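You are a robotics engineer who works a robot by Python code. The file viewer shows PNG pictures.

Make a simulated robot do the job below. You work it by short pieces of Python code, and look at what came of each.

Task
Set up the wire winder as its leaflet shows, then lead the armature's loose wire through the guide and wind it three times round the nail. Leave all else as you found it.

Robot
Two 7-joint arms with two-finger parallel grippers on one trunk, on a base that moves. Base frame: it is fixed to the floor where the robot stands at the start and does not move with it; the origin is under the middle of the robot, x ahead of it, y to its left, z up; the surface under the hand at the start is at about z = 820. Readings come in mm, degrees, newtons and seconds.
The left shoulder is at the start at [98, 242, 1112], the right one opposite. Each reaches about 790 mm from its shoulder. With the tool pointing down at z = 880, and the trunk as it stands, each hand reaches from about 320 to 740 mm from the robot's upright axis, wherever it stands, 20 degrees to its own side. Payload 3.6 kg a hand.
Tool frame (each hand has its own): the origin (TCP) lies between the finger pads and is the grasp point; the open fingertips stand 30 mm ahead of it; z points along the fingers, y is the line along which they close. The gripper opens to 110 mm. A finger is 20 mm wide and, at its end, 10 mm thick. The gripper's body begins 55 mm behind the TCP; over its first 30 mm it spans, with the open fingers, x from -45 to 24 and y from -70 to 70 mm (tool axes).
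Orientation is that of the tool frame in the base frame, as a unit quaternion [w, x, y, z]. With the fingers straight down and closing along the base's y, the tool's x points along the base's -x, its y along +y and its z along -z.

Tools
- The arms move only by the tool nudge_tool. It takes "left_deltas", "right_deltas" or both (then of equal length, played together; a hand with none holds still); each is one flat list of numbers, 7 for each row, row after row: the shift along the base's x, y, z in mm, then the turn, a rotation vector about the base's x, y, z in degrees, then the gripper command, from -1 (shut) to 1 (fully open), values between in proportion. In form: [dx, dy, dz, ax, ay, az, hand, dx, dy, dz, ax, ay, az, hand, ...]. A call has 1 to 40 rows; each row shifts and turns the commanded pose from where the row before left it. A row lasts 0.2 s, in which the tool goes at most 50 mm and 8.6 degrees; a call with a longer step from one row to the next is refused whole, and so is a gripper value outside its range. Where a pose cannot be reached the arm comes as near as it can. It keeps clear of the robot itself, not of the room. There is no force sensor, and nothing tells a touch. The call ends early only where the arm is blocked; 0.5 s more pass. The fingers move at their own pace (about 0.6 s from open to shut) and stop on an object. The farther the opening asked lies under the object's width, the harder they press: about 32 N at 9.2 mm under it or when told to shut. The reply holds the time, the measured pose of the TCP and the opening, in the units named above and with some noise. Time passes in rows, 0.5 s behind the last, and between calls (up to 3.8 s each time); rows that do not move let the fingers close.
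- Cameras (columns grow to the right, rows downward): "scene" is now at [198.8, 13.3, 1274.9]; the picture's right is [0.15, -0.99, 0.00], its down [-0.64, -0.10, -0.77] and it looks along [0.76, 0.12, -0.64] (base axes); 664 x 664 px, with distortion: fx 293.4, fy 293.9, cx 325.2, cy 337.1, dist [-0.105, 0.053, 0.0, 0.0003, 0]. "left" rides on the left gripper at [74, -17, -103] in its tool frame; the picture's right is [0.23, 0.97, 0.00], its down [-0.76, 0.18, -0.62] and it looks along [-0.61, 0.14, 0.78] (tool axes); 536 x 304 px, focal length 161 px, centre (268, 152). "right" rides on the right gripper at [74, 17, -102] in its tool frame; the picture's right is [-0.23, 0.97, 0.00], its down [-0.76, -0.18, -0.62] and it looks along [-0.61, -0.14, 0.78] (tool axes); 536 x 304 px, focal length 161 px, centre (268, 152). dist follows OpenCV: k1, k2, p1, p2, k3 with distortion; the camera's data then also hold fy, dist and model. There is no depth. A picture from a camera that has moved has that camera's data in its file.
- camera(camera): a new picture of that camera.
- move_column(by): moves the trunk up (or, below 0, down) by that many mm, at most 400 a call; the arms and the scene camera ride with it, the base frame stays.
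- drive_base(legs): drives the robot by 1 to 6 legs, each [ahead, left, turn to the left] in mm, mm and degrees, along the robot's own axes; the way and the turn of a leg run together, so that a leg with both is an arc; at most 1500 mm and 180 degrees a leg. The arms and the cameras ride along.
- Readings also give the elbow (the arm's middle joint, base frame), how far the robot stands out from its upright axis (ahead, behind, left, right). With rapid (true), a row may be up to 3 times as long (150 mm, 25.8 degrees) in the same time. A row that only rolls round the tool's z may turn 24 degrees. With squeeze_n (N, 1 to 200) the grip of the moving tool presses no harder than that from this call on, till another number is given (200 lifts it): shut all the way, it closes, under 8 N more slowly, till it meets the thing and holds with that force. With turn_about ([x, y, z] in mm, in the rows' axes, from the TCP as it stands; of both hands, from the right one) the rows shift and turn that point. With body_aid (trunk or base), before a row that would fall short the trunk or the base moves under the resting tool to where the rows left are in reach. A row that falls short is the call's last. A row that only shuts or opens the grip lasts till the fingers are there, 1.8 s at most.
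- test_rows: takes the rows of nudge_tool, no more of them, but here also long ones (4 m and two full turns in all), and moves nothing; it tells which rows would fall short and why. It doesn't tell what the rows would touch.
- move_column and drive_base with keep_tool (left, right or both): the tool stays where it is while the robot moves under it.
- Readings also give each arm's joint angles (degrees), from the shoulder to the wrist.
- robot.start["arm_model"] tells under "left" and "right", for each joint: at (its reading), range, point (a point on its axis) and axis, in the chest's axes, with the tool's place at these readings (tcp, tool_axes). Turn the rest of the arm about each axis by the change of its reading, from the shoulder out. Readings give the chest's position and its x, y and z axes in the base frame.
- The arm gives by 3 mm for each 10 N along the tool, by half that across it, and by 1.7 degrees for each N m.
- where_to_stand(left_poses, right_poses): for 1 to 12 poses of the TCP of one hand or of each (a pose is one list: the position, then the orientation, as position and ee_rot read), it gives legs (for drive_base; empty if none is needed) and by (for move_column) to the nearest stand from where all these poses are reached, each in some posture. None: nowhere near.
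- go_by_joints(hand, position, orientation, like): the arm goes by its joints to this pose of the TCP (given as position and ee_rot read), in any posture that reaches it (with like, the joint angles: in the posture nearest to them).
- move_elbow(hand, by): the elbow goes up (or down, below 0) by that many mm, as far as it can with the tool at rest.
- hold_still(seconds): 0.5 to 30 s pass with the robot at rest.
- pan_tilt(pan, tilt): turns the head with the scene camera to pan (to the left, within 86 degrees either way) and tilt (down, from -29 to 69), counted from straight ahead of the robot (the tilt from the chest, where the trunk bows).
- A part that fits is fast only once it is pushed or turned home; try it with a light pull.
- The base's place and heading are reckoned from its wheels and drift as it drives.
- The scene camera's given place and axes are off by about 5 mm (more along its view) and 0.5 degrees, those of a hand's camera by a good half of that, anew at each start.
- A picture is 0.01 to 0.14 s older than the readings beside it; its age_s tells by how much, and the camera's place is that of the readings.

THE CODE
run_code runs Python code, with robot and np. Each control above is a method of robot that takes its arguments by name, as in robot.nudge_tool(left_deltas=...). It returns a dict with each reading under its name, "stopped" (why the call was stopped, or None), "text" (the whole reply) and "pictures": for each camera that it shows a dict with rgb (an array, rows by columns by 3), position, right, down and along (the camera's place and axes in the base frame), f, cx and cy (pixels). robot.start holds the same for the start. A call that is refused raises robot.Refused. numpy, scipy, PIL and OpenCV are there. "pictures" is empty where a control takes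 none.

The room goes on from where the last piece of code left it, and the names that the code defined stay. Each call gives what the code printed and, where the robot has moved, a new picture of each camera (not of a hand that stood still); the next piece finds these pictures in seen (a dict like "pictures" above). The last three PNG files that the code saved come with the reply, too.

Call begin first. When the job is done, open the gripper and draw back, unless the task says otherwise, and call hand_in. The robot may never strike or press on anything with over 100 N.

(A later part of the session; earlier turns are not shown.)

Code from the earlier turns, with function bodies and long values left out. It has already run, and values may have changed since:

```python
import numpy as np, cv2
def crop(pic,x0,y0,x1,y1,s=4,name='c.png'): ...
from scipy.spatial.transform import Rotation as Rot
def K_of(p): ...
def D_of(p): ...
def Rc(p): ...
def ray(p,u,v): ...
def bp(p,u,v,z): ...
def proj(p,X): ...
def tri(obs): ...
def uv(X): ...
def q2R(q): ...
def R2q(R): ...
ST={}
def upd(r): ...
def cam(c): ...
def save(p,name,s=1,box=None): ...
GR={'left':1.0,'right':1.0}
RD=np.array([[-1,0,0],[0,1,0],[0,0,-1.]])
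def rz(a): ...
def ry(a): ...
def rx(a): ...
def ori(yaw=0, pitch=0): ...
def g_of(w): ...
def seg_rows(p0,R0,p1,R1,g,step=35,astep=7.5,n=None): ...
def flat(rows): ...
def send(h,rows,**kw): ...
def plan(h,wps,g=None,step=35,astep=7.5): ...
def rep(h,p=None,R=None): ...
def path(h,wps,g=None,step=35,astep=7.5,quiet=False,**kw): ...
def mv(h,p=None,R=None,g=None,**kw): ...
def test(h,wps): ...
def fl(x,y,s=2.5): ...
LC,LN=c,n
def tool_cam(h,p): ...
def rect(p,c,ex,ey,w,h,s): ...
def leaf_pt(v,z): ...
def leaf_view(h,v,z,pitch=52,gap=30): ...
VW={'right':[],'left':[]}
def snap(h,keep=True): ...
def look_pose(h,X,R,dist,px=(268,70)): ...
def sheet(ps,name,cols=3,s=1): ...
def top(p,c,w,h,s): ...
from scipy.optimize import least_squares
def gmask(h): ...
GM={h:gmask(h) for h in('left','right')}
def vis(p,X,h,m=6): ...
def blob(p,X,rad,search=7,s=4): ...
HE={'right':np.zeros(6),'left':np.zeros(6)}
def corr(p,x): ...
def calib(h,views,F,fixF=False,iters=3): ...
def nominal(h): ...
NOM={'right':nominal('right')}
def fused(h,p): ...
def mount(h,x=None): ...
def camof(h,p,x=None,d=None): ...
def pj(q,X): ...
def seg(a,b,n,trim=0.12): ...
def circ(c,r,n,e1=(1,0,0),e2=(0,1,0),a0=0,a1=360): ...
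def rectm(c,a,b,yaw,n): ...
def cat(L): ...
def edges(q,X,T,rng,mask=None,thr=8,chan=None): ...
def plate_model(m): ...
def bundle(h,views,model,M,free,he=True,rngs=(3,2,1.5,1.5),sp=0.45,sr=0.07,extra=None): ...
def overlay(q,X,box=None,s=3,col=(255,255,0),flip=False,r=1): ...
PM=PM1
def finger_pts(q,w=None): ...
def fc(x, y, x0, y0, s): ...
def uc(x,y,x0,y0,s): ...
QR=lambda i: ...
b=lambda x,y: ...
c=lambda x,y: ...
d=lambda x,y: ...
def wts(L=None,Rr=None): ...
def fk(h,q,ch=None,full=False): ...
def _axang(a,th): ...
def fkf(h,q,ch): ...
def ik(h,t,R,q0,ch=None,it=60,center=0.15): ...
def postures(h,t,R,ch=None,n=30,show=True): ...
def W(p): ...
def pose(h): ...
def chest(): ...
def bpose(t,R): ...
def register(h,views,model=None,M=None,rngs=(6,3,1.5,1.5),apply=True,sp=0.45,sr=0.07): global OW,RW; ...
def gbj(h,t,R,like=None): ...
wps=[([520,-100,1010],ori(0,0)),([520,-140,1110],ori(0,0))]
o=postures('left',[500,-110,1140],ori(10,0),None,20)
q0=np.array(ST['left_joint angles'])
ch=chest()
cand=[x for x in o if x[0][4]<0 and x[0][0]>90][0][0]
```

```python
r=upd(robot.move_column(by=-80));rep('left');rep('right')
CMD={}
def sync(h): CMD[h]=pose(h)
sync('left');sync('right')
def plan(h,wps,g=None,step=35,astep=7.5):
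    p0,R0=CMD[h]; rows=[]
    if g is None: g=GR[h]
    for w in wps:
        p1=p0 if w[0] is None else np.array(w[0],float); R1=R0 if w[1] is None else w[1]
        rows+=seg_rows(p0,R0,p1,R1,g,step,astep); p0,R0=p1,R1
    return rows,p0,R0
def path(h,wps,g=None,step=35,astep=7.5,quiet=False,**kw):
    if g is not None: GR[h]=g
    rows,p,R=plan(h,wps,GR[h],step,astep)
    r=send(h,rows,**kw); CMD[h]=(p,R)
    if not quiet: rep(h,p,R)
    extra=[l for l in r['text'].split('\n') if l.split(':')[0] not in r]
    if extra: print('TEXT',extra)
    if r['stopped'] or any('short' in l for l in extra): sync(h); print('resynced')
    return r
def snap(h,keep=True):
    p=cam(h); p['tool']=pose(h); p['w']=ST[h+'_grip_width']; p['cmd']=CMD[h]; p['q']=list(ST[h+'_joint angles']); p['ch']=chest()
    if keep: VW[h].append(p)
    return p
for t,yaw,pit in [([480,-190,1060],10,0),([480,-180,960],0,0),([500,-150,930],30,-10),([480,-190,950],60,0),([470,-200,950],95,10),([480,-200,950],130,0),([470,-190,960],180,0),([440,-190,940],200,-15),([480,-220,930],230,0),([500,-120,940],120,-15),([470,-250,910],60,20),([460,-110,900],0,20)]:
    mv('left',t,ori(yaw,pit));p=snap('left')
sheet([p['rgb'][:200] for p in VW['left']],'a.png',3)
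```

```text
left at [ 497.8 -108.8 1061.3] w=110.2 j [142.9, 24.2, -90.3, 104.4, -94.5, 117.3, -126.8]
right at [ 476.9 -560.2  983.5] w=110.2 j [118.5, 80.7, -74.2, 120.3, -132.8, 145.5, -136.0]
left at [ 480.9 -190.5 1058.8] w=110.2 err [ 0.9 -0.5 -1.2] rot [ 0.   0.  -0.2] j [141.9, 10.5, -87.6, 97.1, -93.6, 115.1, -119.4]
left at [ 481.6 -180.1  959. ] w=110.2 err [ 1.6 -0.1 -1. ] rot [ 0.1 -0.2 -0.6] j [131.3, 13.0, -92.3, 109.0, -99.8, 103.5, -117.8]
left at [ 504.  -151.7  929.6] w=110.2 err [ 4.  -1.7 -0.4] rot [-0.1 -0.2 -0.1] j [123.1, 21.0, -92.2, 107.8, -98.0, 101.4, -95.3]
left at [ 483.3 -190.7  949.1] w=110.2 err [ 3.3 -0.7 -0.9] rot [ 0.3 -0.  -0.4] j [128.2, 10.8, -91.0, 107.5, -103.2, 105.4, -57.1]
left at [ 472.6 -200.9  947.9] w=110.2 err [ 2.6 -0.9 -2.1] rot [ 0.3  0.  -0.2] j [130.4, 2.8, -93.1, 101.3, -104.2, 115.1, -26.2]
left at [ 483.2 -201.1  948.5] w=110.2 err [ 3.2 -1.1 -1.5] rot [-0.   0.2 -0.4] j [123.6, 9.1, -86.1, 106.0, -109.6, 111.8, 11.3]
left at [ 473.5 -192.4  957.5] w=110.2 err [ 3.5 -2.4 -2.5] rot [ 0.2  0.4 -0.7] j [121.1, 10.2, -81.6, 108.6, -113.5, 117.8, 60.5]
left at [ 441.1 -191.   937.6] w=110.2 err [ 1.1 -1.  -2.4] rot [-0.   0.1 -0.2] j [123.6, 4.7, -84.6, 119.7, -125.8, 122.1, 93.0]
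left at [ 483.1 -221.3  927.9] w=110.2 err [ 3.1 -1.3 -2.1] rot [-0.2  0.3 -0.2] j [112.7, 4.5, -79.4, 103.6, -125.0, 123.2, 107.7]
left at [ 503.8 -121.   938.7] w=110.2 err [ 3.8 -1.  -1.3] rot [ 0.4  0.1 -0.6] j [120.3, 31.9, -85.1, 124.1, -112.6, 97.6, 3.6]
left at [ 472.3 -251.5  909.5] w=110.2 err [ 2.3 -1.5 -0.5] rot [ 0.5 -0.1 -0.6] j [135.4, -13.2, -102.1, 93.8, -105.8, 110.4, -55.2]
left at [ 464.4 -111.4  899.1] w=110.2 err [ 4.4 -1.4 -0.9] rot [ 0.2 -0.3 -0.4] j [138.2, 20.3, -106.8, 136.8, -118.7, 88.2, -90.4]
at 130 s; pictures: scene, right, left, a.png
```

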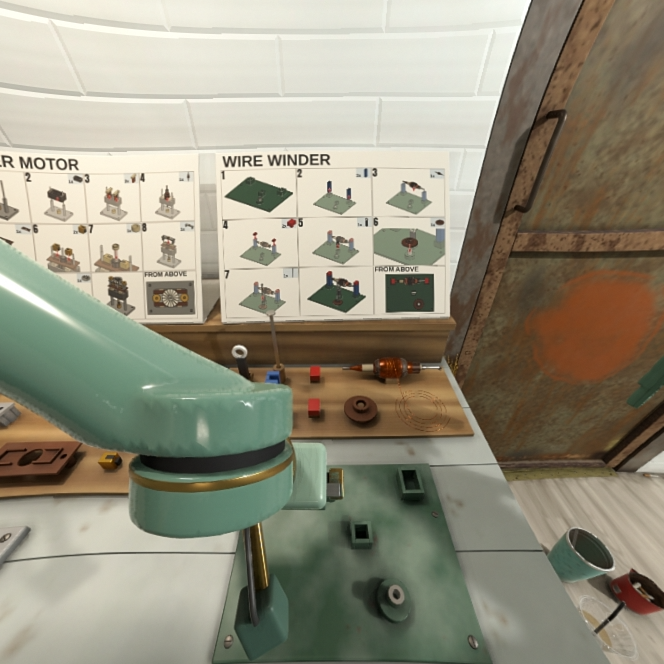

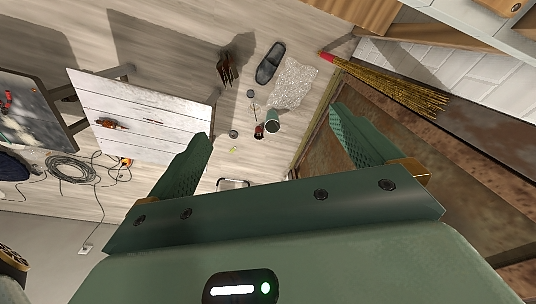

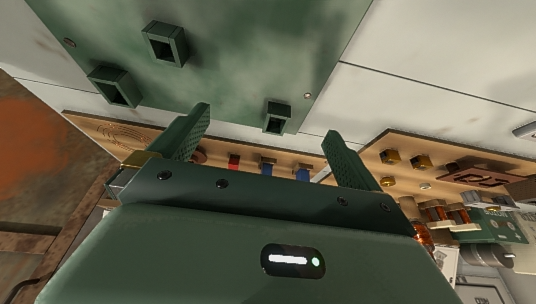

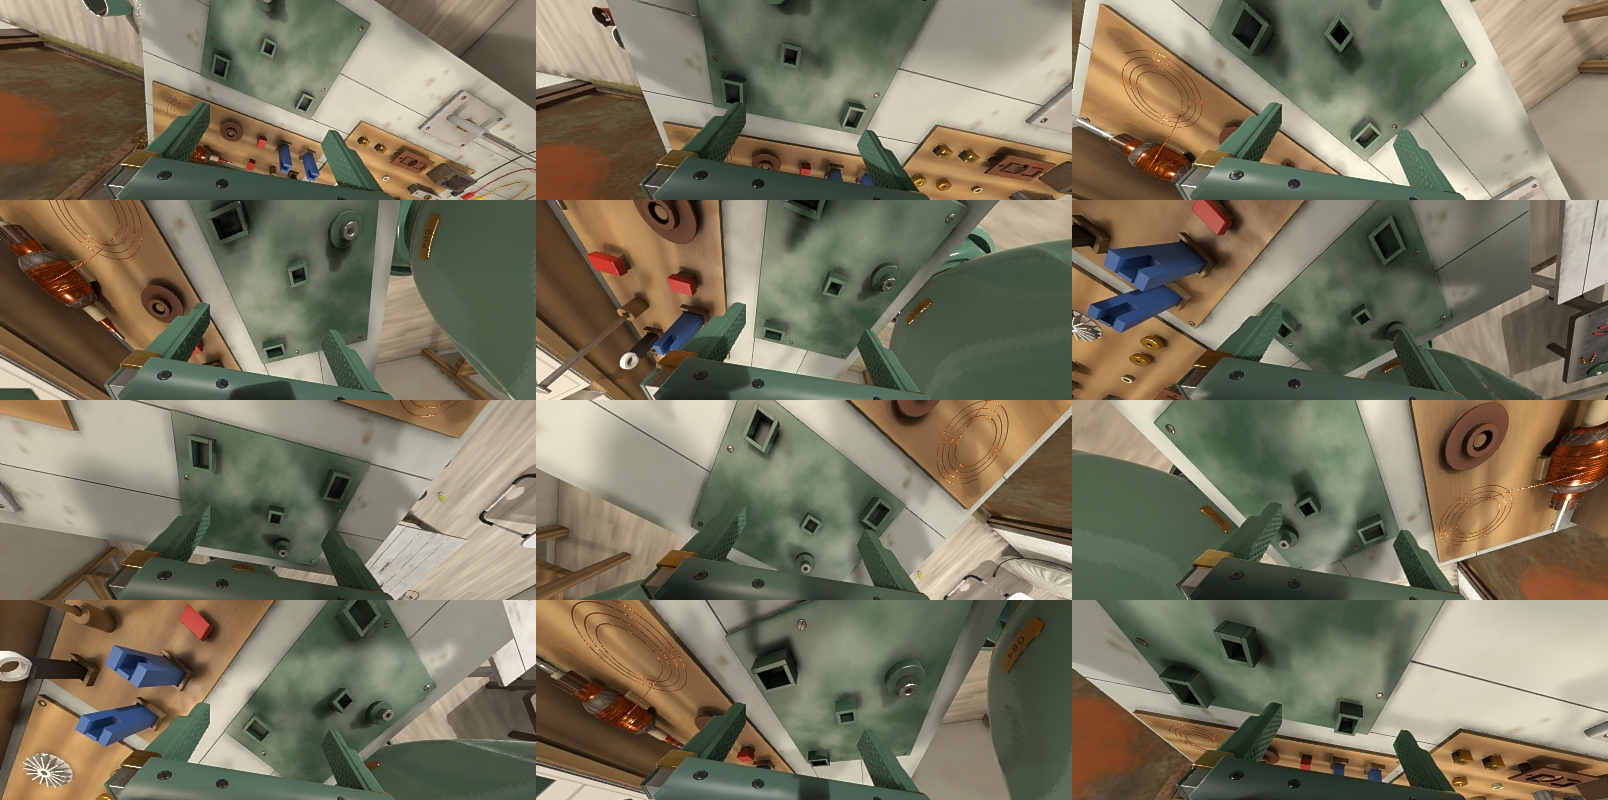

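```python
NOM['left']=nominal('left');print(NOM['left'])
M_,xl,Dv=bundle('left',VW['left'],plate_model,PM,['pu','pv','yaw'][:0],rngs=(7,4,2.5,1.5,1.5))
HE['left']=xl;print(mount('left'));print(Dv)
for i,p in enumerate(VW['left']):
    q=camof('left',p,None,Dv[i]);t,R=fk('left',p['q'],p['ch'])
    print('vis-cmd',q['t']-p['cmd'][0],Rot.from_matrix(q['R']@p['cmd'][1].T).as_rotvec(degrees=True),'fk-vis',t-q['t'],'read-vis',p['tool'][0]-q['t'])
X,_=plate_model(PM)
q=camof('left',VW['left'][-1],None,Dv[-1])
save(overlay(q,np.vstack([X,finger_pts(q)]),(40,0,440,200),3.8),'a.png')
```

```text
(array([  73.11,  -16.2 , -102.49]), array([[ 0.23, -0.76, -0.61],
       [ 0.97,  0.18,  0.14],
       [-0.  , -0.62,  0.78]]))
7 1327 rms 0.7126748703950202 [-2.48  1.72 -2.62  0.13  0.07 -0.12]
4 1330 rms 0.4909886286142706 [-2.52  1.49 -2.78  0.07  0.05 -0.07]
2.5 1319 rms 0.3301910128030424 [-2.4   1.37 -2.83  0.05  0.02 -0.09]
1.5 1309 rms 0.2437135150626541 [-2.3   1.29 -2.9   0.03  0.   -0.1 ]
1.5 1311 rms 0.24086056136251324 [-2.32  1.27 -2.9   0.03  0.01 -0.1 ]
{} he sd [0.22 0.22 0.15 0.05 0.04 0.03]
(array([  73.37,  -18.65, -105.55]), array([[ 0.23, -0.76, -0.61],
       [ 0.97,  0.18,  0.14],
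       [ 0.  , -0.62,  0.78]]))
[[ 1.05  0.51 -0.12  0.04 -0.1  -0.02]
 [ 0.51 -0.49 -0.75 -0.02 -0.05 -0.01]
 [ 0.51  0.45 -0.75 -0.02 -0.05 -0.03]
 [ 0.39 -0.36  0.31 -0.01  0.    0.02]
 [ 0.93 -0.87  0.78 -0.01 -0.03 -0.03]
 [ 0.46 -0.5   0.11 -0.01 -0.01  0.08]
 [-0.01  0.05 -0.24  0.   -0.01  0.04]
 [ 1.66 -0.96  0.23 -0.02 -0.06 -0.  ]
 [ 1.27 -0.4   0.36  0.02 -0.01  0.06]
 [-0.09 -0.08  0.52 -0.01 -0.04 -0.01]
 [ 0.83  0.39 -0.16 -0.01  0.05 -0.05]
 [ 0.37 -0.82  0.18  0.06  0.01 -0.01]]
vis-cmd [ 1.82  0.52 -1.53] [ 0.05 -0.04 -0.23] fk-vis [-0.62 -0.24  0.52] read-vis [-0.9  -0.99  0.33]
vis-cmd [ 1.99  0.07 -1.49] [ 0.06 -0.28 -0.54] fk-vis [-0.35  0.08  0.63] read-vis [-0.37 -0.16  0.49]
vis-cmd [ 3.48 -0.81 -1.04] [-0.17 -0.2  -0.14] fk-vis [-0.74 -0.5   1.01] read-vis [ 0.57 -0.87  0.64]
vis-cmd [ 2.91 -1.43 -1.4 ] [ 0.26 -0.03 -0.28] fk-vis [-0.56  0.28  0.52] read-vis [0.4  0.76 0.5 ]
vis-cmd [ 2.65 -1.63 -1.15] [ 0.23  0.   -0.25] fk-vis [-1.83  0.27  1.88] read-vis [-0.01  0.68 -0.95]
vis-cmd [ 3.17 -0.55 -1.62] [-0.02  0.23 -0.31] fk-vis [-0.7  -0.78  1.95] read-vis [ 0.07 -0.54  0.12]
vis-cmd [ 3.02 -1.56 -2.18] [ 0.11  0.44 -0.56] fk-vis [-0.51 -0.68  1.32] read-vis [ 0.43 -0.89 -0.32]
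vis-cmd [ 1.88 -1.41 -2.41] [-0.06  0.09 -0.16] fk-vis [ 0.09 -0.01  1.07] read-vis [-0.82  0.37  0.01]
vis-cmd [ 2.57 -1.   -1.67] [-0.13  0.4  -0.21] fk-vis [-0.58 -0.57  1.34] read-vis [ 0.48 -0.26 -0.43]
vis-cmd [ 3.57 -1.53 -1.19] [ 0.4   0.07 -0.67] fk-vis [ 0.23 -0.67  1.83] read-vis [ 0.23  0.53 -0.11]
vis-cmd [ 2.68 -1.51 -0.21] [ 0.45 -0.1  -0.63] fk-vis [-0.63 -0.53  1.8 ] read-vis [-0.42 -0.   -0.29]
vis-cmd [ 3.92 -2.51 -0.82] [ 0.24 -0.32 -0.52] fk-vis [-0.4   1.05  1.51] read-vis [ 0.53  1.08 -0.08]
at 130 s; pictures: a.png
```

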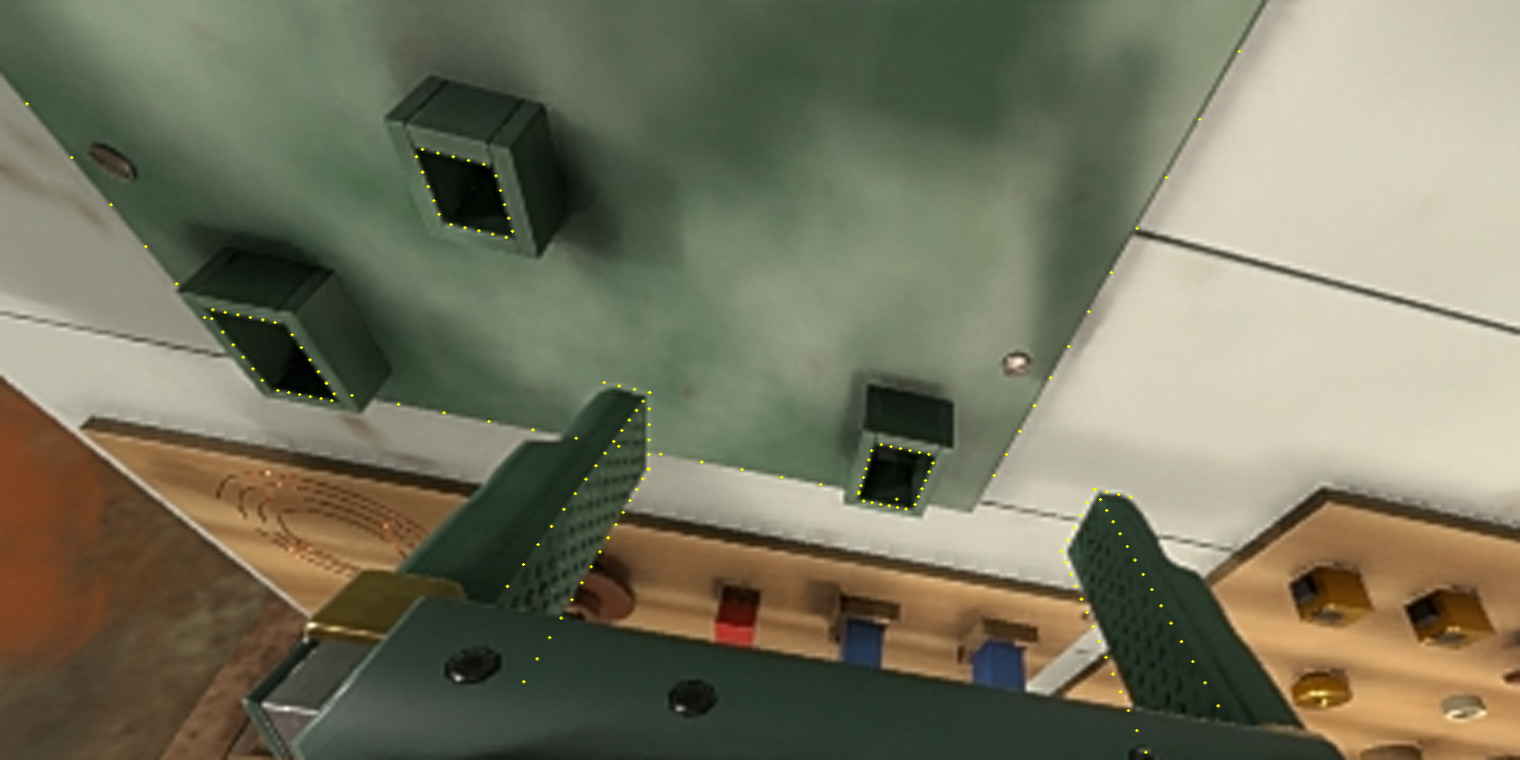

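```python
def recmd(h,ps):
    d=np.mean([camof(h,p)['t']-p['cmd'][0] for p in ps],0)
    rv=np.mean([Rot.from_matrix(camof(h,p)['R']@p['cmd'][1].T).as_rotvec(degrees=True) for p in ps],0)
    CMD[h]=(CMD[h][0]+d,Rot.from_rotvec(rv,degrees=True).as_matrix()@CMD[h][1]);print('cmd shifted',d,rv)
recmd('left',VW['left'])
def box_edges(c,R,a,b,z0,z1,n=8,nv=14):
    # returns pts, tangents, normals of the two adjacent faces
    out=[];c=np.array(c,float)
    cs=[(1,1),(-1,1),(-1,-1),(1,-1)];fn=[(0,1,0),(-1,0,0),(0,-1,0),(1,0,0)]
    for i in range(4):
        p=np.array([cs[i][0]*a,cs[i][1]*b]);q=np.array([cs[(i+1)%4][0]*a,cs[(i+1)%4][1]*b])
        for A,B,n1,n2,k,tag in [((*p,z0),(*p,z1),fn[i],fn[i-1],nv,0),((*p,z1),(*q,z1),fn[i],(0,0,1),n,1),((*p,z0),(*q,z0),fn[i],(0,0,-1),n,2)]:
            X,T=seg(c+R@A,c+R@B,k,0.08);out.append((X,T,np.tile(R@n1,(k,1)),np.tile(R@n2,(k,1)),np.full((k,1),tag)))
    return [np.vstack([o[j] for o in out]) for j in range(5)]
def visible(q,B,sil=False):
    d=q['position']-B[0];f1=(d*B[2]).sum(1)>0;f2=(d*B[3]).sum(1)>0
    return (f1^f2) if sil else (f1|f2)
path('left',[([520,-60,965],ori(0,0)),([590,-19,965],ori(0.4,0))],g=g_of(50))
pa=snap('left')
mv('left',[624.7,-18.7,955]);pb=snap('left')
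ims=[]
for p in(pa,pb):
    q=camof('left',p);X=[]
    for v in(-18.7,-88.4):
        B=box_edges([624.7,v,0],rz(0.4),13,9,826,910.5);X.append(B[0][visible(q,B)])
    ims.append(overlay(q,np.vstack(X),(130,40,380,190),6))
sheet(ims,'a.png',1)
```

```text
cmd shifted [ 2.15 -0.86 -1.43] [ 0.12  0.05 -0.38]
left at [590.  -18.8 965.2] w=49.6 err [0.  0.2 0.2] rot [ 0.2 -0.2 -0. ] j [141.1, 34.5, -111.3, 102.6, -95.1, 100.4, -148.7]
left at [625.4 -19.2 955.6] w=49.6 err [ 0.7 -0.5  0.6] rot [ 0.2 -0.3 -0. ] j [138.5, 31.2, -112.5, 94.2, -95.6, 100.0, -153.6]
at 134 s; pictures: scene, left, a.png
```

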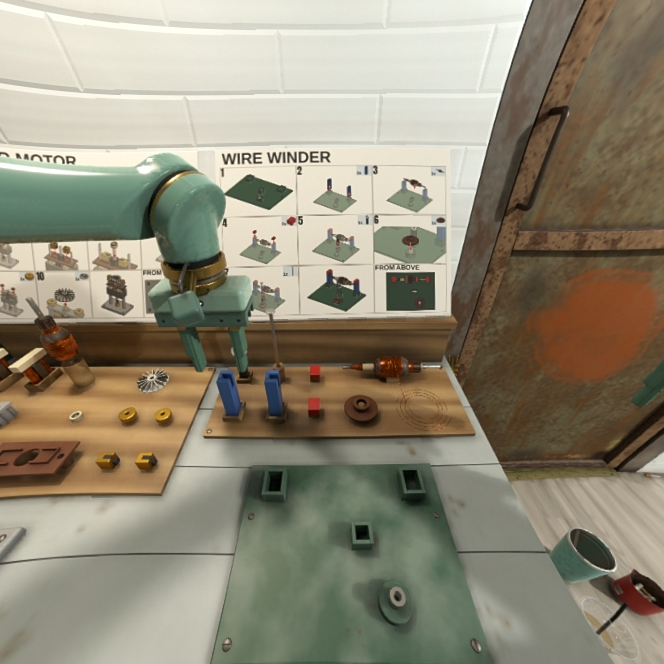

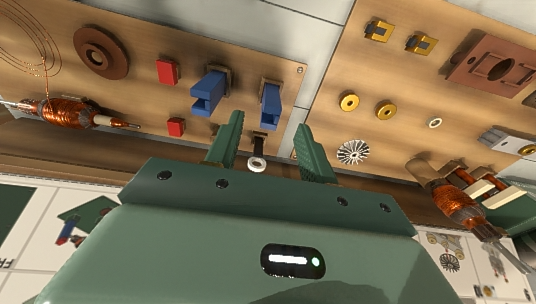

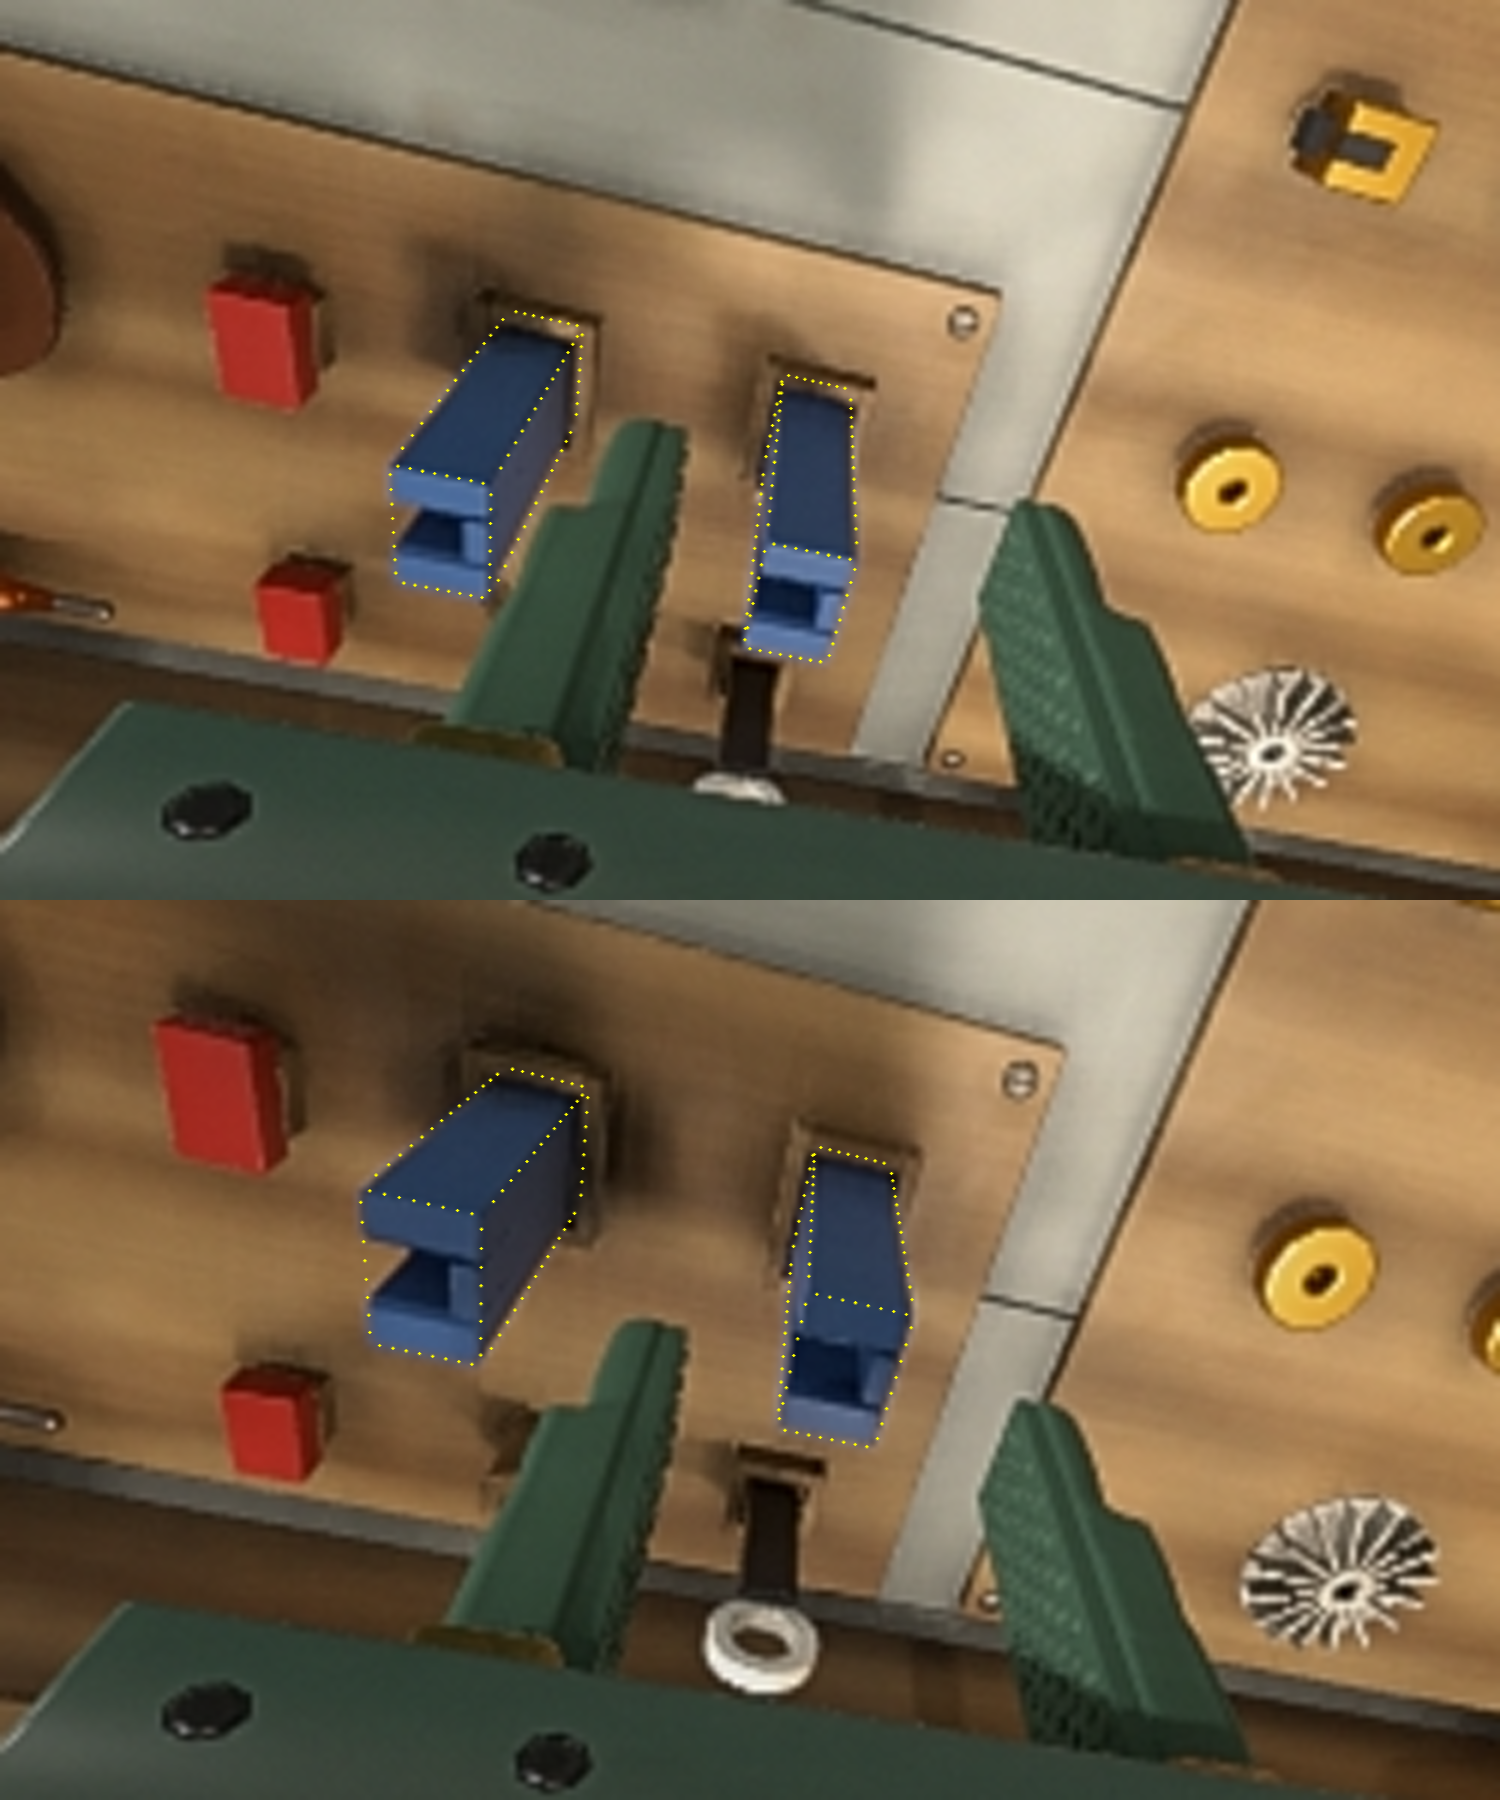

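```python
def grip(h,g,n=2,**kw):
    GR[h]=g; r=send(h,[[0,0,0,0,0,0,g]]*n,**kw); print(h,'width',ST[h+'_grip_width']); return r
mv('left',[624.7,-18.7,905],ori(0.4,0),step=15)
grip('left',g_of(26),1)
p0_=snap('left')
grip('left',-1,3)
p1_=snap('left')
mv('left',[624.7,-18.7,940],step=8)
p2_=snap('left')
sheet([overlay(camof('left',p),None,(200,40,360,200),3) for p in(p0_,p1_,p2_)],'a.png',3)
```

```text
left at [624.6 -19.7 905.5] w=49.6 err [-0.1 -1.   0.5] rot [ 0.2 -0.3 -0. ] j [133.0, 32.1, -113.3, 97.2, -98.4, 94.2, -148.6]
left width 26.0
left width 17.8
left at [626.3 -19.7 941.4] w=17.8 err [ 1.6 -1.   1.4] rot [ 0.2 -0.2 -0. ] j [136.6, 31.4, -112.5, 94.9, -96.5, 98.5, -152.3]
at 138 s; pictures: scene, left, a.png
```

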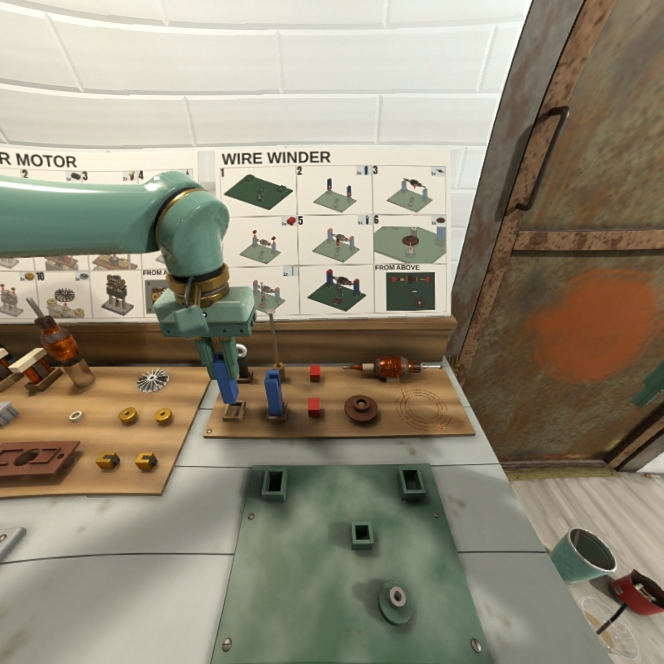

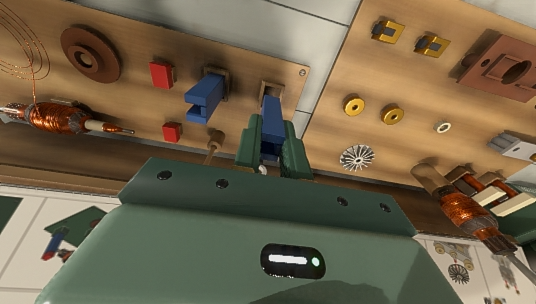

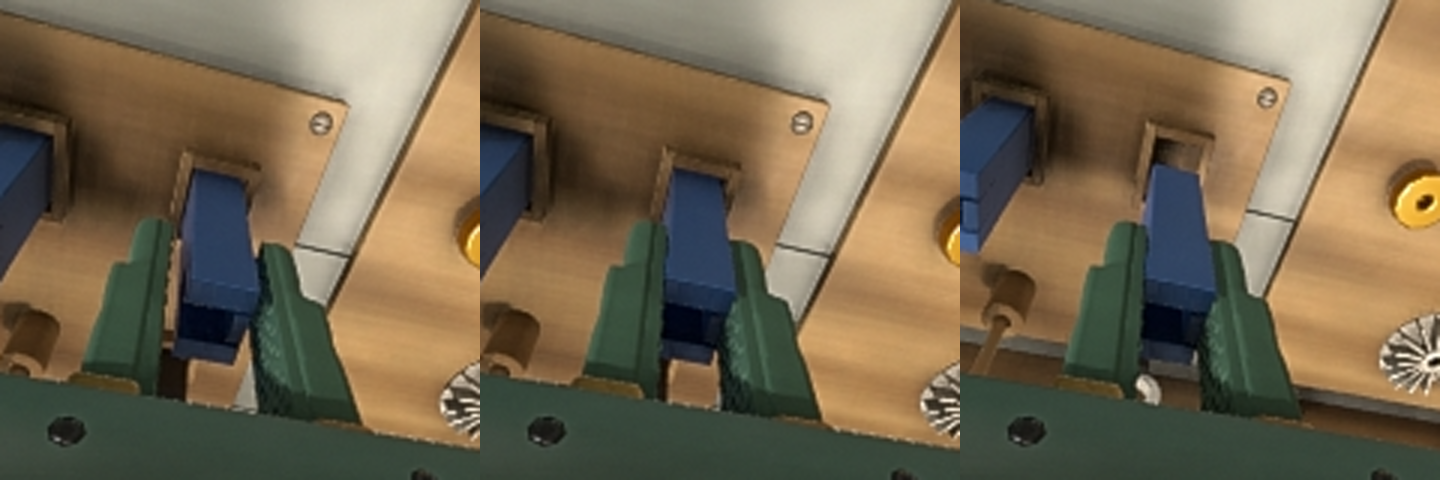

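```python
path('left',[([590,-40,950],None),([500.66,-102.08,945],None)],step=25)
def boxpts(lo,hi,d=8):
    ax=[np.linspace(lo[i],hi[i],max(2,int(np.ceil((hi[i]-lo[i])/d))+1)) for i in range(3)]
    G=np.stack(np.meshgrid(*ax,indexing='ij'),-1).reshape(-1,3)
    on=((G<=np.array(lo)+1e-6)|(G>=np.array(hi)-1e-6)).any(1);return G[on]
def cylpts(r,z0,z1,d=10):
    return np.vstack([circ([0,0,z],r,int(6.3*r/d))[0] for z in np.linspace(z0,z1,int((z1-z0)/d)+2)])
_GP={}
def gpts(h,w,parts=None):
    k=(h,round(w))
    if k not in _GP:
        L={}
        f=[]
        for s in(-1,1):
            a=boxpts([-10,w/2,6],[10,w/2+10,30],4);b_=boxpts([-12,w/2,-55],[12,w/2+17,6],6)
            f+=[a*[1,s,1],b_*[1,s,1]]
        L['fing']=np.vstack(f)
        L['body']=np.vstack([boxpts([-45,-70,-85],[24,70,-55]),boxpts([-45,-72,-115],[32,72,-85]),cylpts(48,-165,-115),cylpts(58,-250,-165)])
        c,cR=mount(h);L['cam']=np.vstack([c+boxpts([-24,-24,-42],[24,24,4])@cR.T,seg([45,0,-140],c-cR[:,2]*30,6,0)[0]])
        _GP[k]=L
    return np.vstack([v for n,v in _GP[k].items() if parts is None or n in parts])
def hand_pts(h,t,R,w,parts=None): return np.array(t)+gpts(h,w,parts)@R.T
sc=cam('scene')
t,R=pose('left')
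save(overlay(sc,hand_pts('left',t,R,18)[::3],(60,100,460,560),2.5),'a.png')
```

```text
left at [ 500.7 -103.5  946.3] w=17.8 err [ 0.  -1.4  1.3] rot [ 0.3 -0.3 -0. ] j [138.2, 26.1, -103.1, 116.9, -94.0, 95.0, -122.5]
at 140 s; pictures: scene, left, a.png
```

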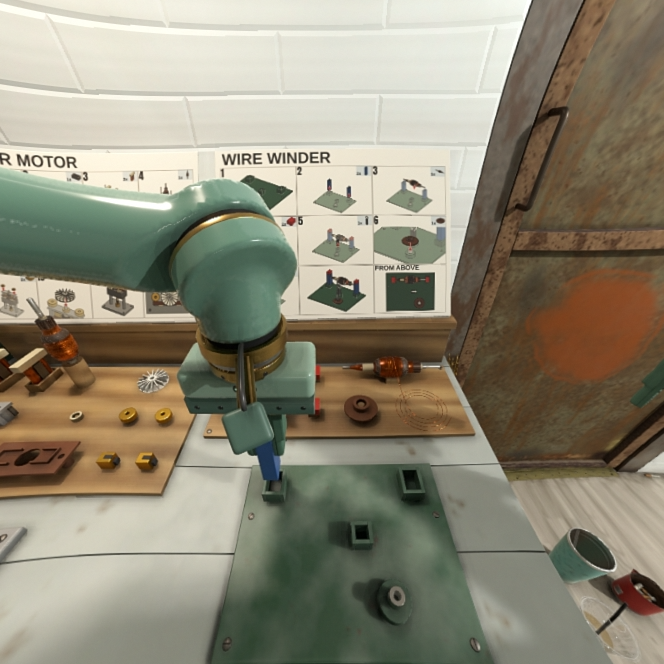

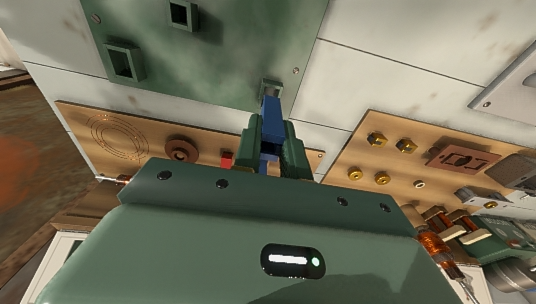

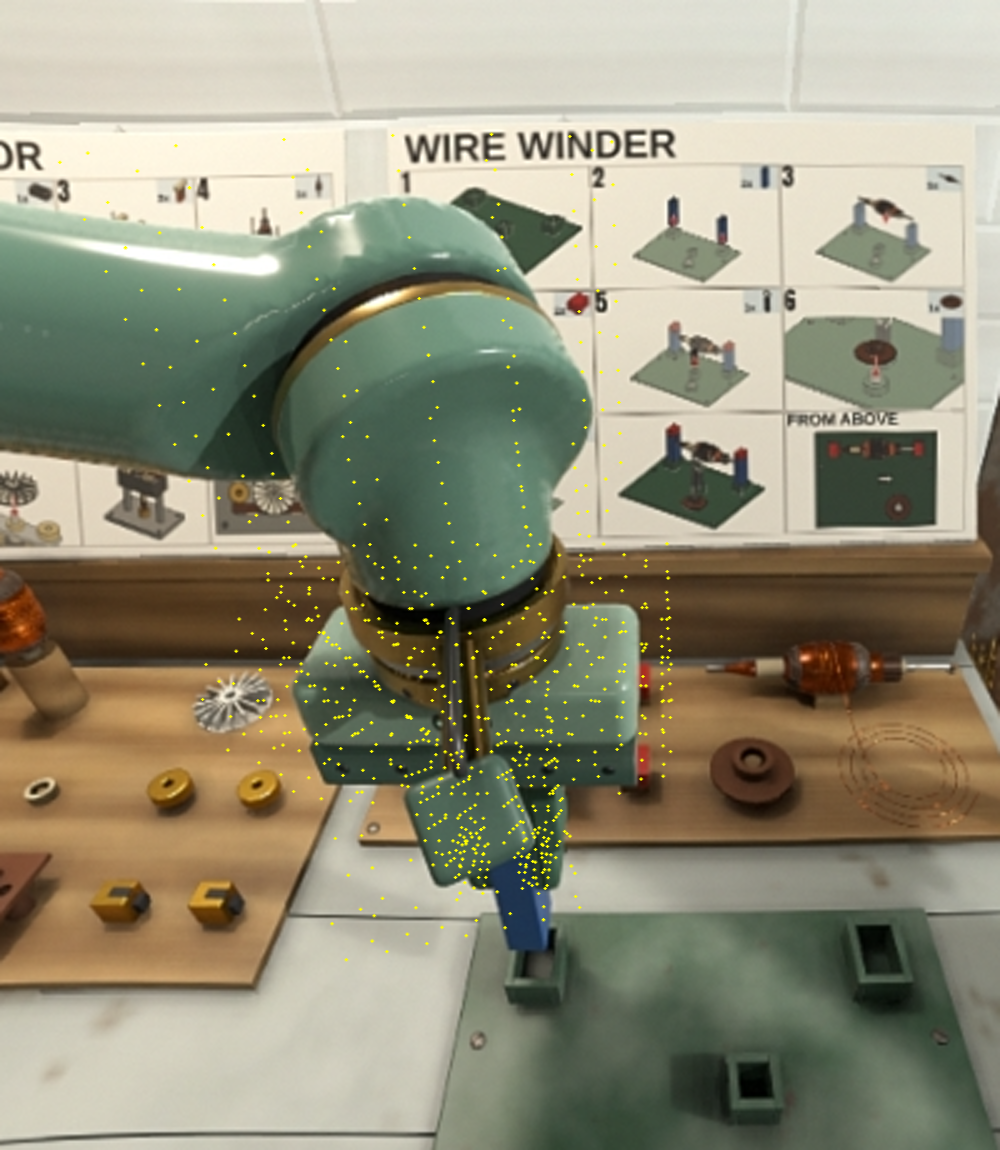

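```python
from scipy.spatial import cKDTree
OBS={'table':([323,-425,0],[800,900,827]),'shelf':([745,-425,820],[900,900,935]),
 'sockL':([483,-116,820],[519,-88,847]),'sockR':([484,-290,820],[520,-262,847]),'sockG':([430,-219,820],[453,-196,847]),'boss':([369,-250,820],[400,-219,853]),
 'postB':([608,-101,820],[641,-76,912]),'tguide':([692,-32,820],[714,-4,912]),'tnail':([688,-97,820],[714,-72,982]),'cap1':([610,-160,820],[641,-138,852]),'cap2':([697,-160,820],[728,-138,852]),
 'tdisc':([599,-251,820],[653,-197,853]),'tarm':([689,-382,820],[738,-196,874]),'kit2':([560,40,820],[750,500,860]),'kit2b':([650,130,820],[750,500,1020]),'kit2c':([340,170,820],[480,400,1020])}
def box_dist(P,lo,hi):
    d=np.maximum(np.array(lo)-P,P-np.array(hi));return np.linalg.norm(np.maximum(d,0),axis=1)+np.minimum(d.max(1),0)
def env_clear(P,skip=()):
    c={k:box_dist(P,*v).min() for k,v in OBS.items() if k not in skip}
    Pz=P[P[:,2]>925]
    if len(Pz): c['leaf']=((Pz-LC)@LN).min()
    k=min(c,key=c.get);return c[k],k
def arm_pts(h,q):
    p,Q,P,A=fkf(h,q,chest());return np.linspace(P[3],P[5],8),np.linspace(P[1],P[3],8)
def other(h): return 'left' if h=='right' else 'right'
def cam_at(h,t,R):
    c,cR=mount(h);Q=R@cR
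    return dict(position=np.array(t)+R@c,Q=Q,right=Q[:,0],down=Q[:,1],along=Q[:,2],f=160.8,cx=268.,cy=152.)
def observer(h,X,az,el=(10,40),dist=(90,220),yaws=None,pitches=(-10,50),oth=None,clear=18,oclear=35,n=4000,seed=0,rad=22,top_n=3,rolls=(0,0),azs=15):
    # az: direction of view in degrees (from camera to X)
    rng=np.random.default_rng(seed);X=np.array(X,float);o=other(h)
    oth=oth or [(CMD[o][0],CMD[o][1])]
    OP=np.vstack([hand_pts(o,t,R,ST[o+'_grip_width']) for t,R in oth]);tree=cKDTree(OP)
    fo=np.vstack(arm_pts(o,ST[o+'_joint angles']))
    c,cR=mount(h);res=[];yaws=yaws or ((-290,30) if h=='right' else (-30,290))
    for i in range(n):
        a=np.radians(az+rng.uniform(-azs,azs));e=np.radians(rng.uniform(*el));dd=rng.uniform(*dist)
        d=np.array([np.cos(a)*np.cos(e),np.sin(a)*np.cos(e),-np.sin(e)])
        yaw=rng.uniform(*yaws);pit=rng.uniform(*pitches);ro=rng.uniform(*rolls);R=rz(yaw)@ry(-pit)@rx(ro)@RD
        Y=(R@cR).T@d
        if Y[2]<0.4: continue
        u=268+160.8*Y[0]/Y[2];v=152+160.8*Y[1]/Y[2];m=rad*160.8/(dd*Y[2])
        if not(m<u<536-m and m<v<304-m): continue
        if GM[h][int(v-m*.7):int(v+m*.7),int(u-m*.7):int(u+m*.7)].any(): continue
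        t=X-d*dd-R@c
        res.append((160.8/(dd*Y[2]**1.5),t,R,(yaw,pit,ro),(u,v)))
    res.sort(key=lambda r:-r[0]);out=[]
    for s,t,R,ang,uv_ in res:
        P=hand_pts(h,t,R,110)
        ec,k=env_clear(P[::2])
        if ec<clear: continue
        oc=tree.query(P[::3])[0].min()
        if oc<oclear or np.linalg.norm(P[::5,None]-fo[None],axis=2).min()<55+oclear: continue
        q0=np.array(ST[h+'_joint angles'],float);cy=np.degrees(np.arctan2(-CMD[h][1][0,1],CMD[h][1][1,1]))
        if h=='right' and cy>45: cy-=360
        if h=='left' and cy<-45: cy+=360
        q0[6]=np.clip(q0[6]+(ang[0]-cy)*(-1 if h=='right' else 1),-165,165)
        q,err,mar,elb=ik(h,t,R,q0)
        if err>1 or mar<6: continue
        out.append((t,R,ang));print(round(s,2),t.round(0),np.round(ang),np.round(uv_),'env',round(ec),k,'oth',round(oc),q.round(0))
        if len(out)>=top_n: break
    return out
sync('right')
ob=observer('right',[500.7,-102,850],90,oth=[([500.66,-102.08,z],ori(0.4,0)) for z in(905,945)],n=20000)
```

```text
at 140 s; pictures: none, as the robot has not moved
```

```python
ob=observer('right',[500.7,-102,850],90,oth=[([500.66,-102.08,z],ori(0.4,0)) for z in(905,945)],n=20000,dist=(150,300),el=(10,45),oclear=25,pitches=(-10,60))
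```

```text
1.84 [ 529. -281.  895.] [-3. -9.  0.] [488.  30.] env 37 table oth 34 [ 121.   32.  -97.  110. -104.  107. -135.]
1.76 [ 579. -278.  894.] [21.  1.  0.] [504.  57.] env 32 tdisc oth 38 [ 128.   29. -106.  105. -104.   95. -158.]
1.73 [ 580. -268.  884.] [27.  8.  0.] [496.  77.] env 26 table oth 28 [ 128.   30. -107.  111. -108.   87. -155.]
at 140 s; pictures: none, as the robot has not moved
```

```python
t,R,_=ob[0]
path('right',[([520,-400,960],ori(-10,0)),(t+[0,-10,30],R),(t+[0,-5,5],R)])
mv('left',[500.66,-102.08,930],step=10)
pl=snap('left');pr=snap('right')
def around(q,X,w,h):
    u,v=pj(q,X)[0];H,Wd=q['rgb'].shape[:2]
    x0=int(np.clip(u-w/2,0,Wd-w));y0=int(np.clip(v-h/2,0,H-h));return (x0,y0,x0+w,y0+h)
X,_=plate_model(PM)
ql,qr=camof('left',pl),camof('right',pr)
sheet([overlay(ql,X,around(ql,[500,-102,850],70,70),10),overlay(qr,X,around(qr,[500,-102,850],140,140),5)],'a.png',2)
```

```text
right at [ 527.6 -285.2  898.5] w=110.2 err [-1.7  0.5 -1.4] rot [-0.1 -0.1  0. ] j [106.4, 32.0, -78.6, 110.3, -123.7, 127.3, -142.6]
left at [ 502.  -101.5  930.4] w=17.8 err [1.3 0.5 0.4] rot [ 0.2 -0.2 -0. ] j [136.8, 26.1, -103.9, 117.8, -95.4, 93.5, -121.0]
at 144 s; pictures: scene, right, left, a.png
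```

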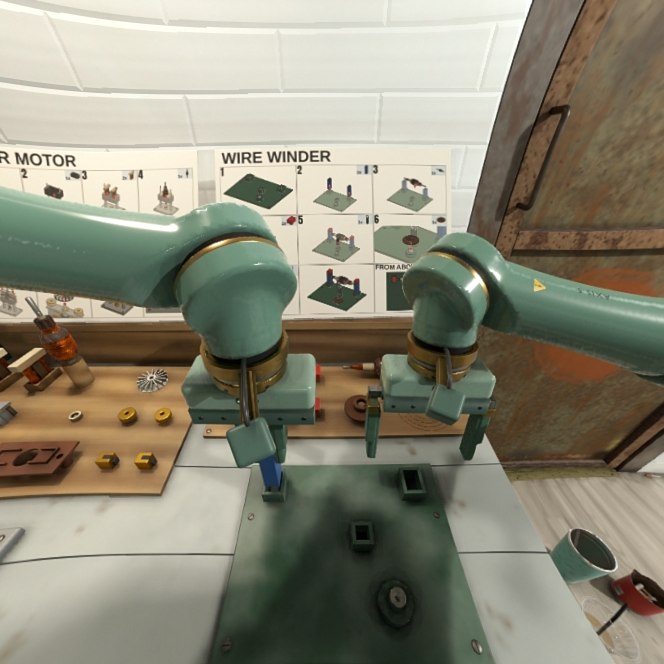

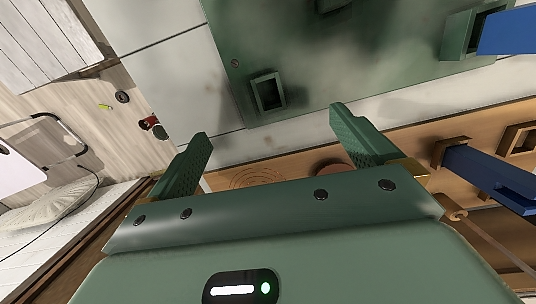

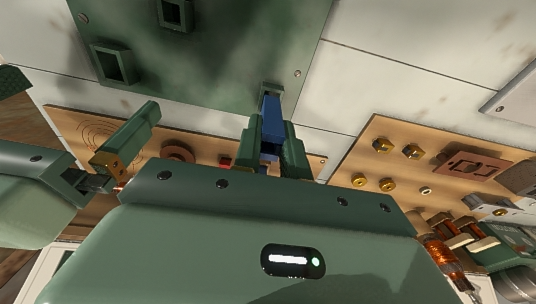

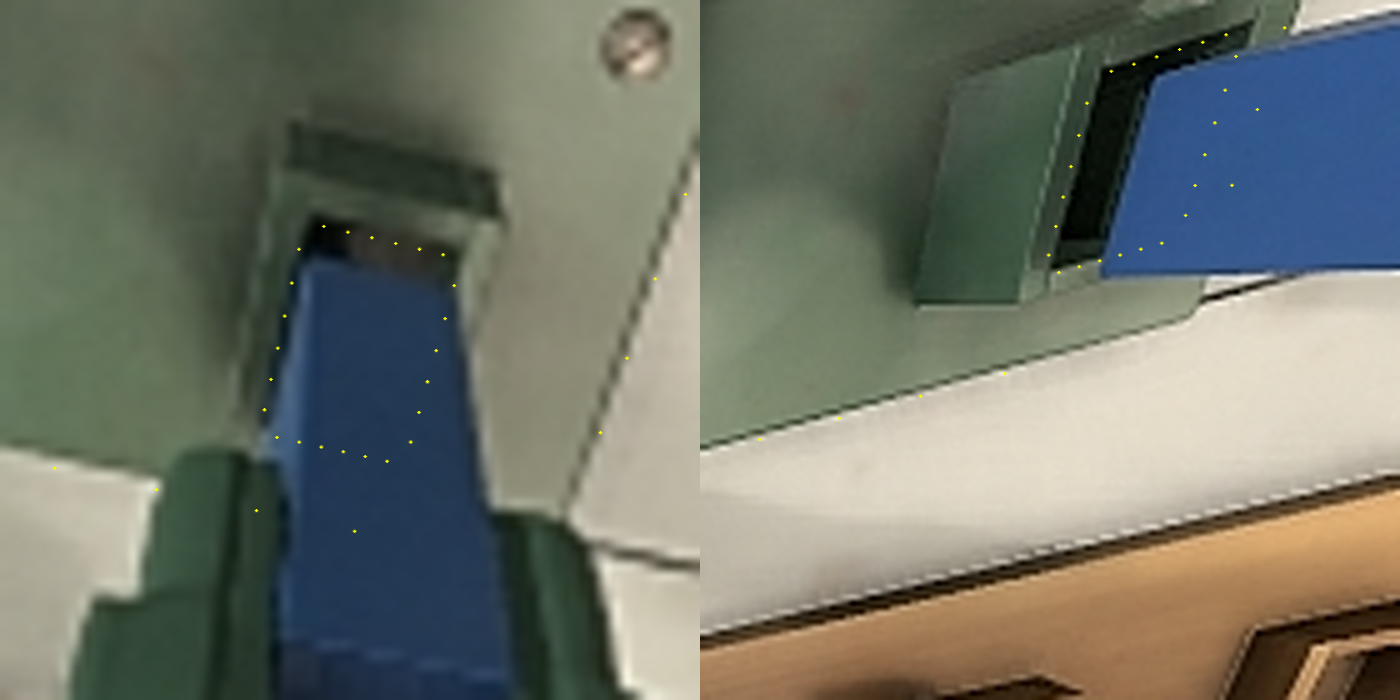

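```python
def hull_mask(q,P,m=None,dil=0):
    H,Wd=q['rgb'].shape[:2];m=np.zeros((H,Wd),np.uint8) if m is None else m
    P=P[(P-q['position'])@q['along']>5]
    if len(P)<3: return m
    u=np.clip(pj(q,P),-3000,3000);k=np.zeros((H,Wd),np.uint8)
    cv2.fillConvexPoly(k,cv2.convexHull((u*8).astype(np.int32)),1,8,3)
    if dil: k=cv2.dilate(k,np.ones((2*dil+1,2*dil+1),np.uint8))
    return m|k
def corners(lo,hi): return np.array([[x,y,z] for x in(lo[0],hi[0]) for y in(lo[1],hi[1]) for z in(lo[2],hi[2])],float)
def finger_boxes(w): return [corners([-10,w/2,6],[10,w/2+10,30])*[1,s,1] for s in(1,-1)]+[corners([-12,w/2,-55],[12,w/2+17,8])*[1,s,1] for s in(1,-1)]
BODYM={}
for h in('left','right'):
    poly=np.array([(60,304),(100,250),(126,204),(203,190),(356,165),(412,152),(436,175),(434,195),(450,212),(515,304)])
    if h=='left': poly[:,0]=536-poly[:,0]
    m=np.zeros((304,536),np.uint8);cv2.fillPoly(m,[poly.astype(np.int32)],1);BODYM[h]=cv2.dilate(m,np.ones((7,7),np.uint8))
def self_mask(q,dil=1):
    m=BODYM[q['h']].copy()
    for B in finger_boxes(q['w']): m=hull_mask(q,q['t']+B@q['R'].T,m,dil)
    return m
def hand_mask(q,h,m,dil=2):
    t,R=pose(h)
    for B in finger_boxes(ST[h+'_grip_width'])+[corners([-45,-70,-115],[30,70,-55])]: m=hull_mask(q,t+B@R.T,m,dil)
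    return m
def static_model(M=None):
    m=M or PM;R=rz(m['yaw']);L=[]
    X,T=plate_model(m);up=np.tile([0,0,1.],(len(X),1));L.append([X,T,up,up,np.zeros((len(X),1))])
    for k,a,b_ in(('L',m['sa']+4,m['sb']+4),('R',m['sa']+4,m['sb']+4),('G',m['ga']+4,m['ga']+4)):
        B=box_edges([m[k+'u'],m[k+'v'],0],R,a,b_,m['sz']-20,m['sz'],6,5);L.append(B)
    return [np.vstack([l[j] for l in L]) for j in range(5)]
def rob(r): return np.sign(r)*np.sqrt(2*(np.sqrt(1+r*r)-1))
def fit_part(ps,part,x0,sig,static=None,near=None,rngs=(4,2.5,1.5,1.2),show=True,box=(60,10),occ=(),sil=False,chan=None,pmask=True,name='a.png',thr=6):
    # part(x)->edge list B ; ps: list of (h,p)
    S_=static if static is not None else static_model();x=np.array(x0,float);x0=np.array(x0,float);sig=np.array(sig,float);nx=len(x);Dv=np.zeros((len(ps),6))
    near=part(x)[0][0] if near is None else np.array(near,float)
    wS=1/(0.4+np.linalg.norm(S_[0]-near,axis=1)/150)
    for rng in rngs:
        B=part(x);ES=[];EP=[]
        for i,(h,p) in enumerate(ps):
            q=camof(h,p,None,Dv[i]);m=self_mask(q)
            mo=hand_mask(q,other(h),m.copy()) if p.get('now',True) else m.copy()
            ms=hull_mask(q,B[0],mo.copy(),2)
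            for O in occ: ms=hull_mask(q,O,ms,2)
            e=list(edges(q,S_[0],S_[1],rng,ms,thr));e[2]&=visible(q,S_);ES.append(e)
            e=list(edges(q,B[0],B[1],rng,mo if pmask else BODYM[h],thr,chan));e[2]&=visible(q,B,sil);EP.append(e)
        def res(z):
            B=part(z[:nx]);D=z[nx:].reshape(-1,6);r=[]
            for i,(h,p) in enumerate(ps):
                q=camof(h,p,None,D[i])
                r.append((rob(((pj(q,S_[0])-ES[i][0])*ES[i][1]).sum(1)/0.4)*wS*0.4)[ES[i][2]])
                r.append(rob(((pj(q,B[0])-EP[i][0])*EP[i][1]).sum(1)/0.4)[EP[i][2]])
            return np.concatenate(r+[(z[:nx]-x0)/sig,(D/[.6,.6,.6,.12,.12,.12]).ravel()])
        s=least_squares(res,np.concatenate([x,Dv.ravel()]),max_nfev=10);x=s.x[:nx];Dv=s.x[nx:].reshape(-1,6)
    sd=np.sqrt(np.diag(np.linalg.inv(s.jac.T@s.jac)))[:nx]
    print('fit',x,'sd',sd,'n',[(int(a[2].sum()),int(b_[2].sum())) for a,b_ in zip(ES,EP)]);print('Dv',Dv)
    if show:
        ims=[];B=part(x)
        for i,(h,p) in enumerate(ps):
            q=camof(h,p,None,Dv[i]);sc_=np.linalg.norm(pj(q,near+q['right'])-pj(q,near));w=int(np.clip(box[0]*sc_,40,250));s_=720/w
            bx=around(q,near,w,w);im=overlay(q,S_[0][ES[i][2]],bx,s_)
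            for u,v in pj(q,B[0][EP[i][2]]): cv2.circle(im,(int(round(((u-bx[0]+.5)*s_-.5)*8)),int(round(((v-bx[1]+.5)*s_-.5)*8))),10,(255,0,255),-1,cv2.LINE_AA,3)
            ims.append(cv2.resize(im,(720,720)))
        sheet(ims,name,min(2,len(ims)))
    return x,Dv
def post_part(x): # foot centre u,v,z ; rotvec deg
    R=Rot.from_rotvec(x[3:6],degrees=True).as_matrix();B=box_edges(x[:3],R,13,9,0,50,10,16)
    k=B[4][:,0]!=1;return [b_[k] for b_ in B]
xp,Dv=fit_part([('left',pl),('right',pr)],post_part,[501,-102,850.5,0,0,0.4],[2,2,2,1,1,1],near=[500.7,-102,848])
print('offset',xp[:2]-[PM['Lu'],PM['Lv']])
```

```text
fit [ 502.7  -102.26  853.74    2.14   -1.22   -0.11] sd [0.11 0.2  0.24 0.33 0.31 0.4 ] n [(171, 51), (143, 36)]
Dv [[ 1.15 -0.25  0.18 -0.04 -0.03 -0.08]
 [ 0.87 -0.24 -0.55 -0.07 -0.08  0.06]]
offset [ 2.04 -0.18]
at 144 s; pictures: a.png
```

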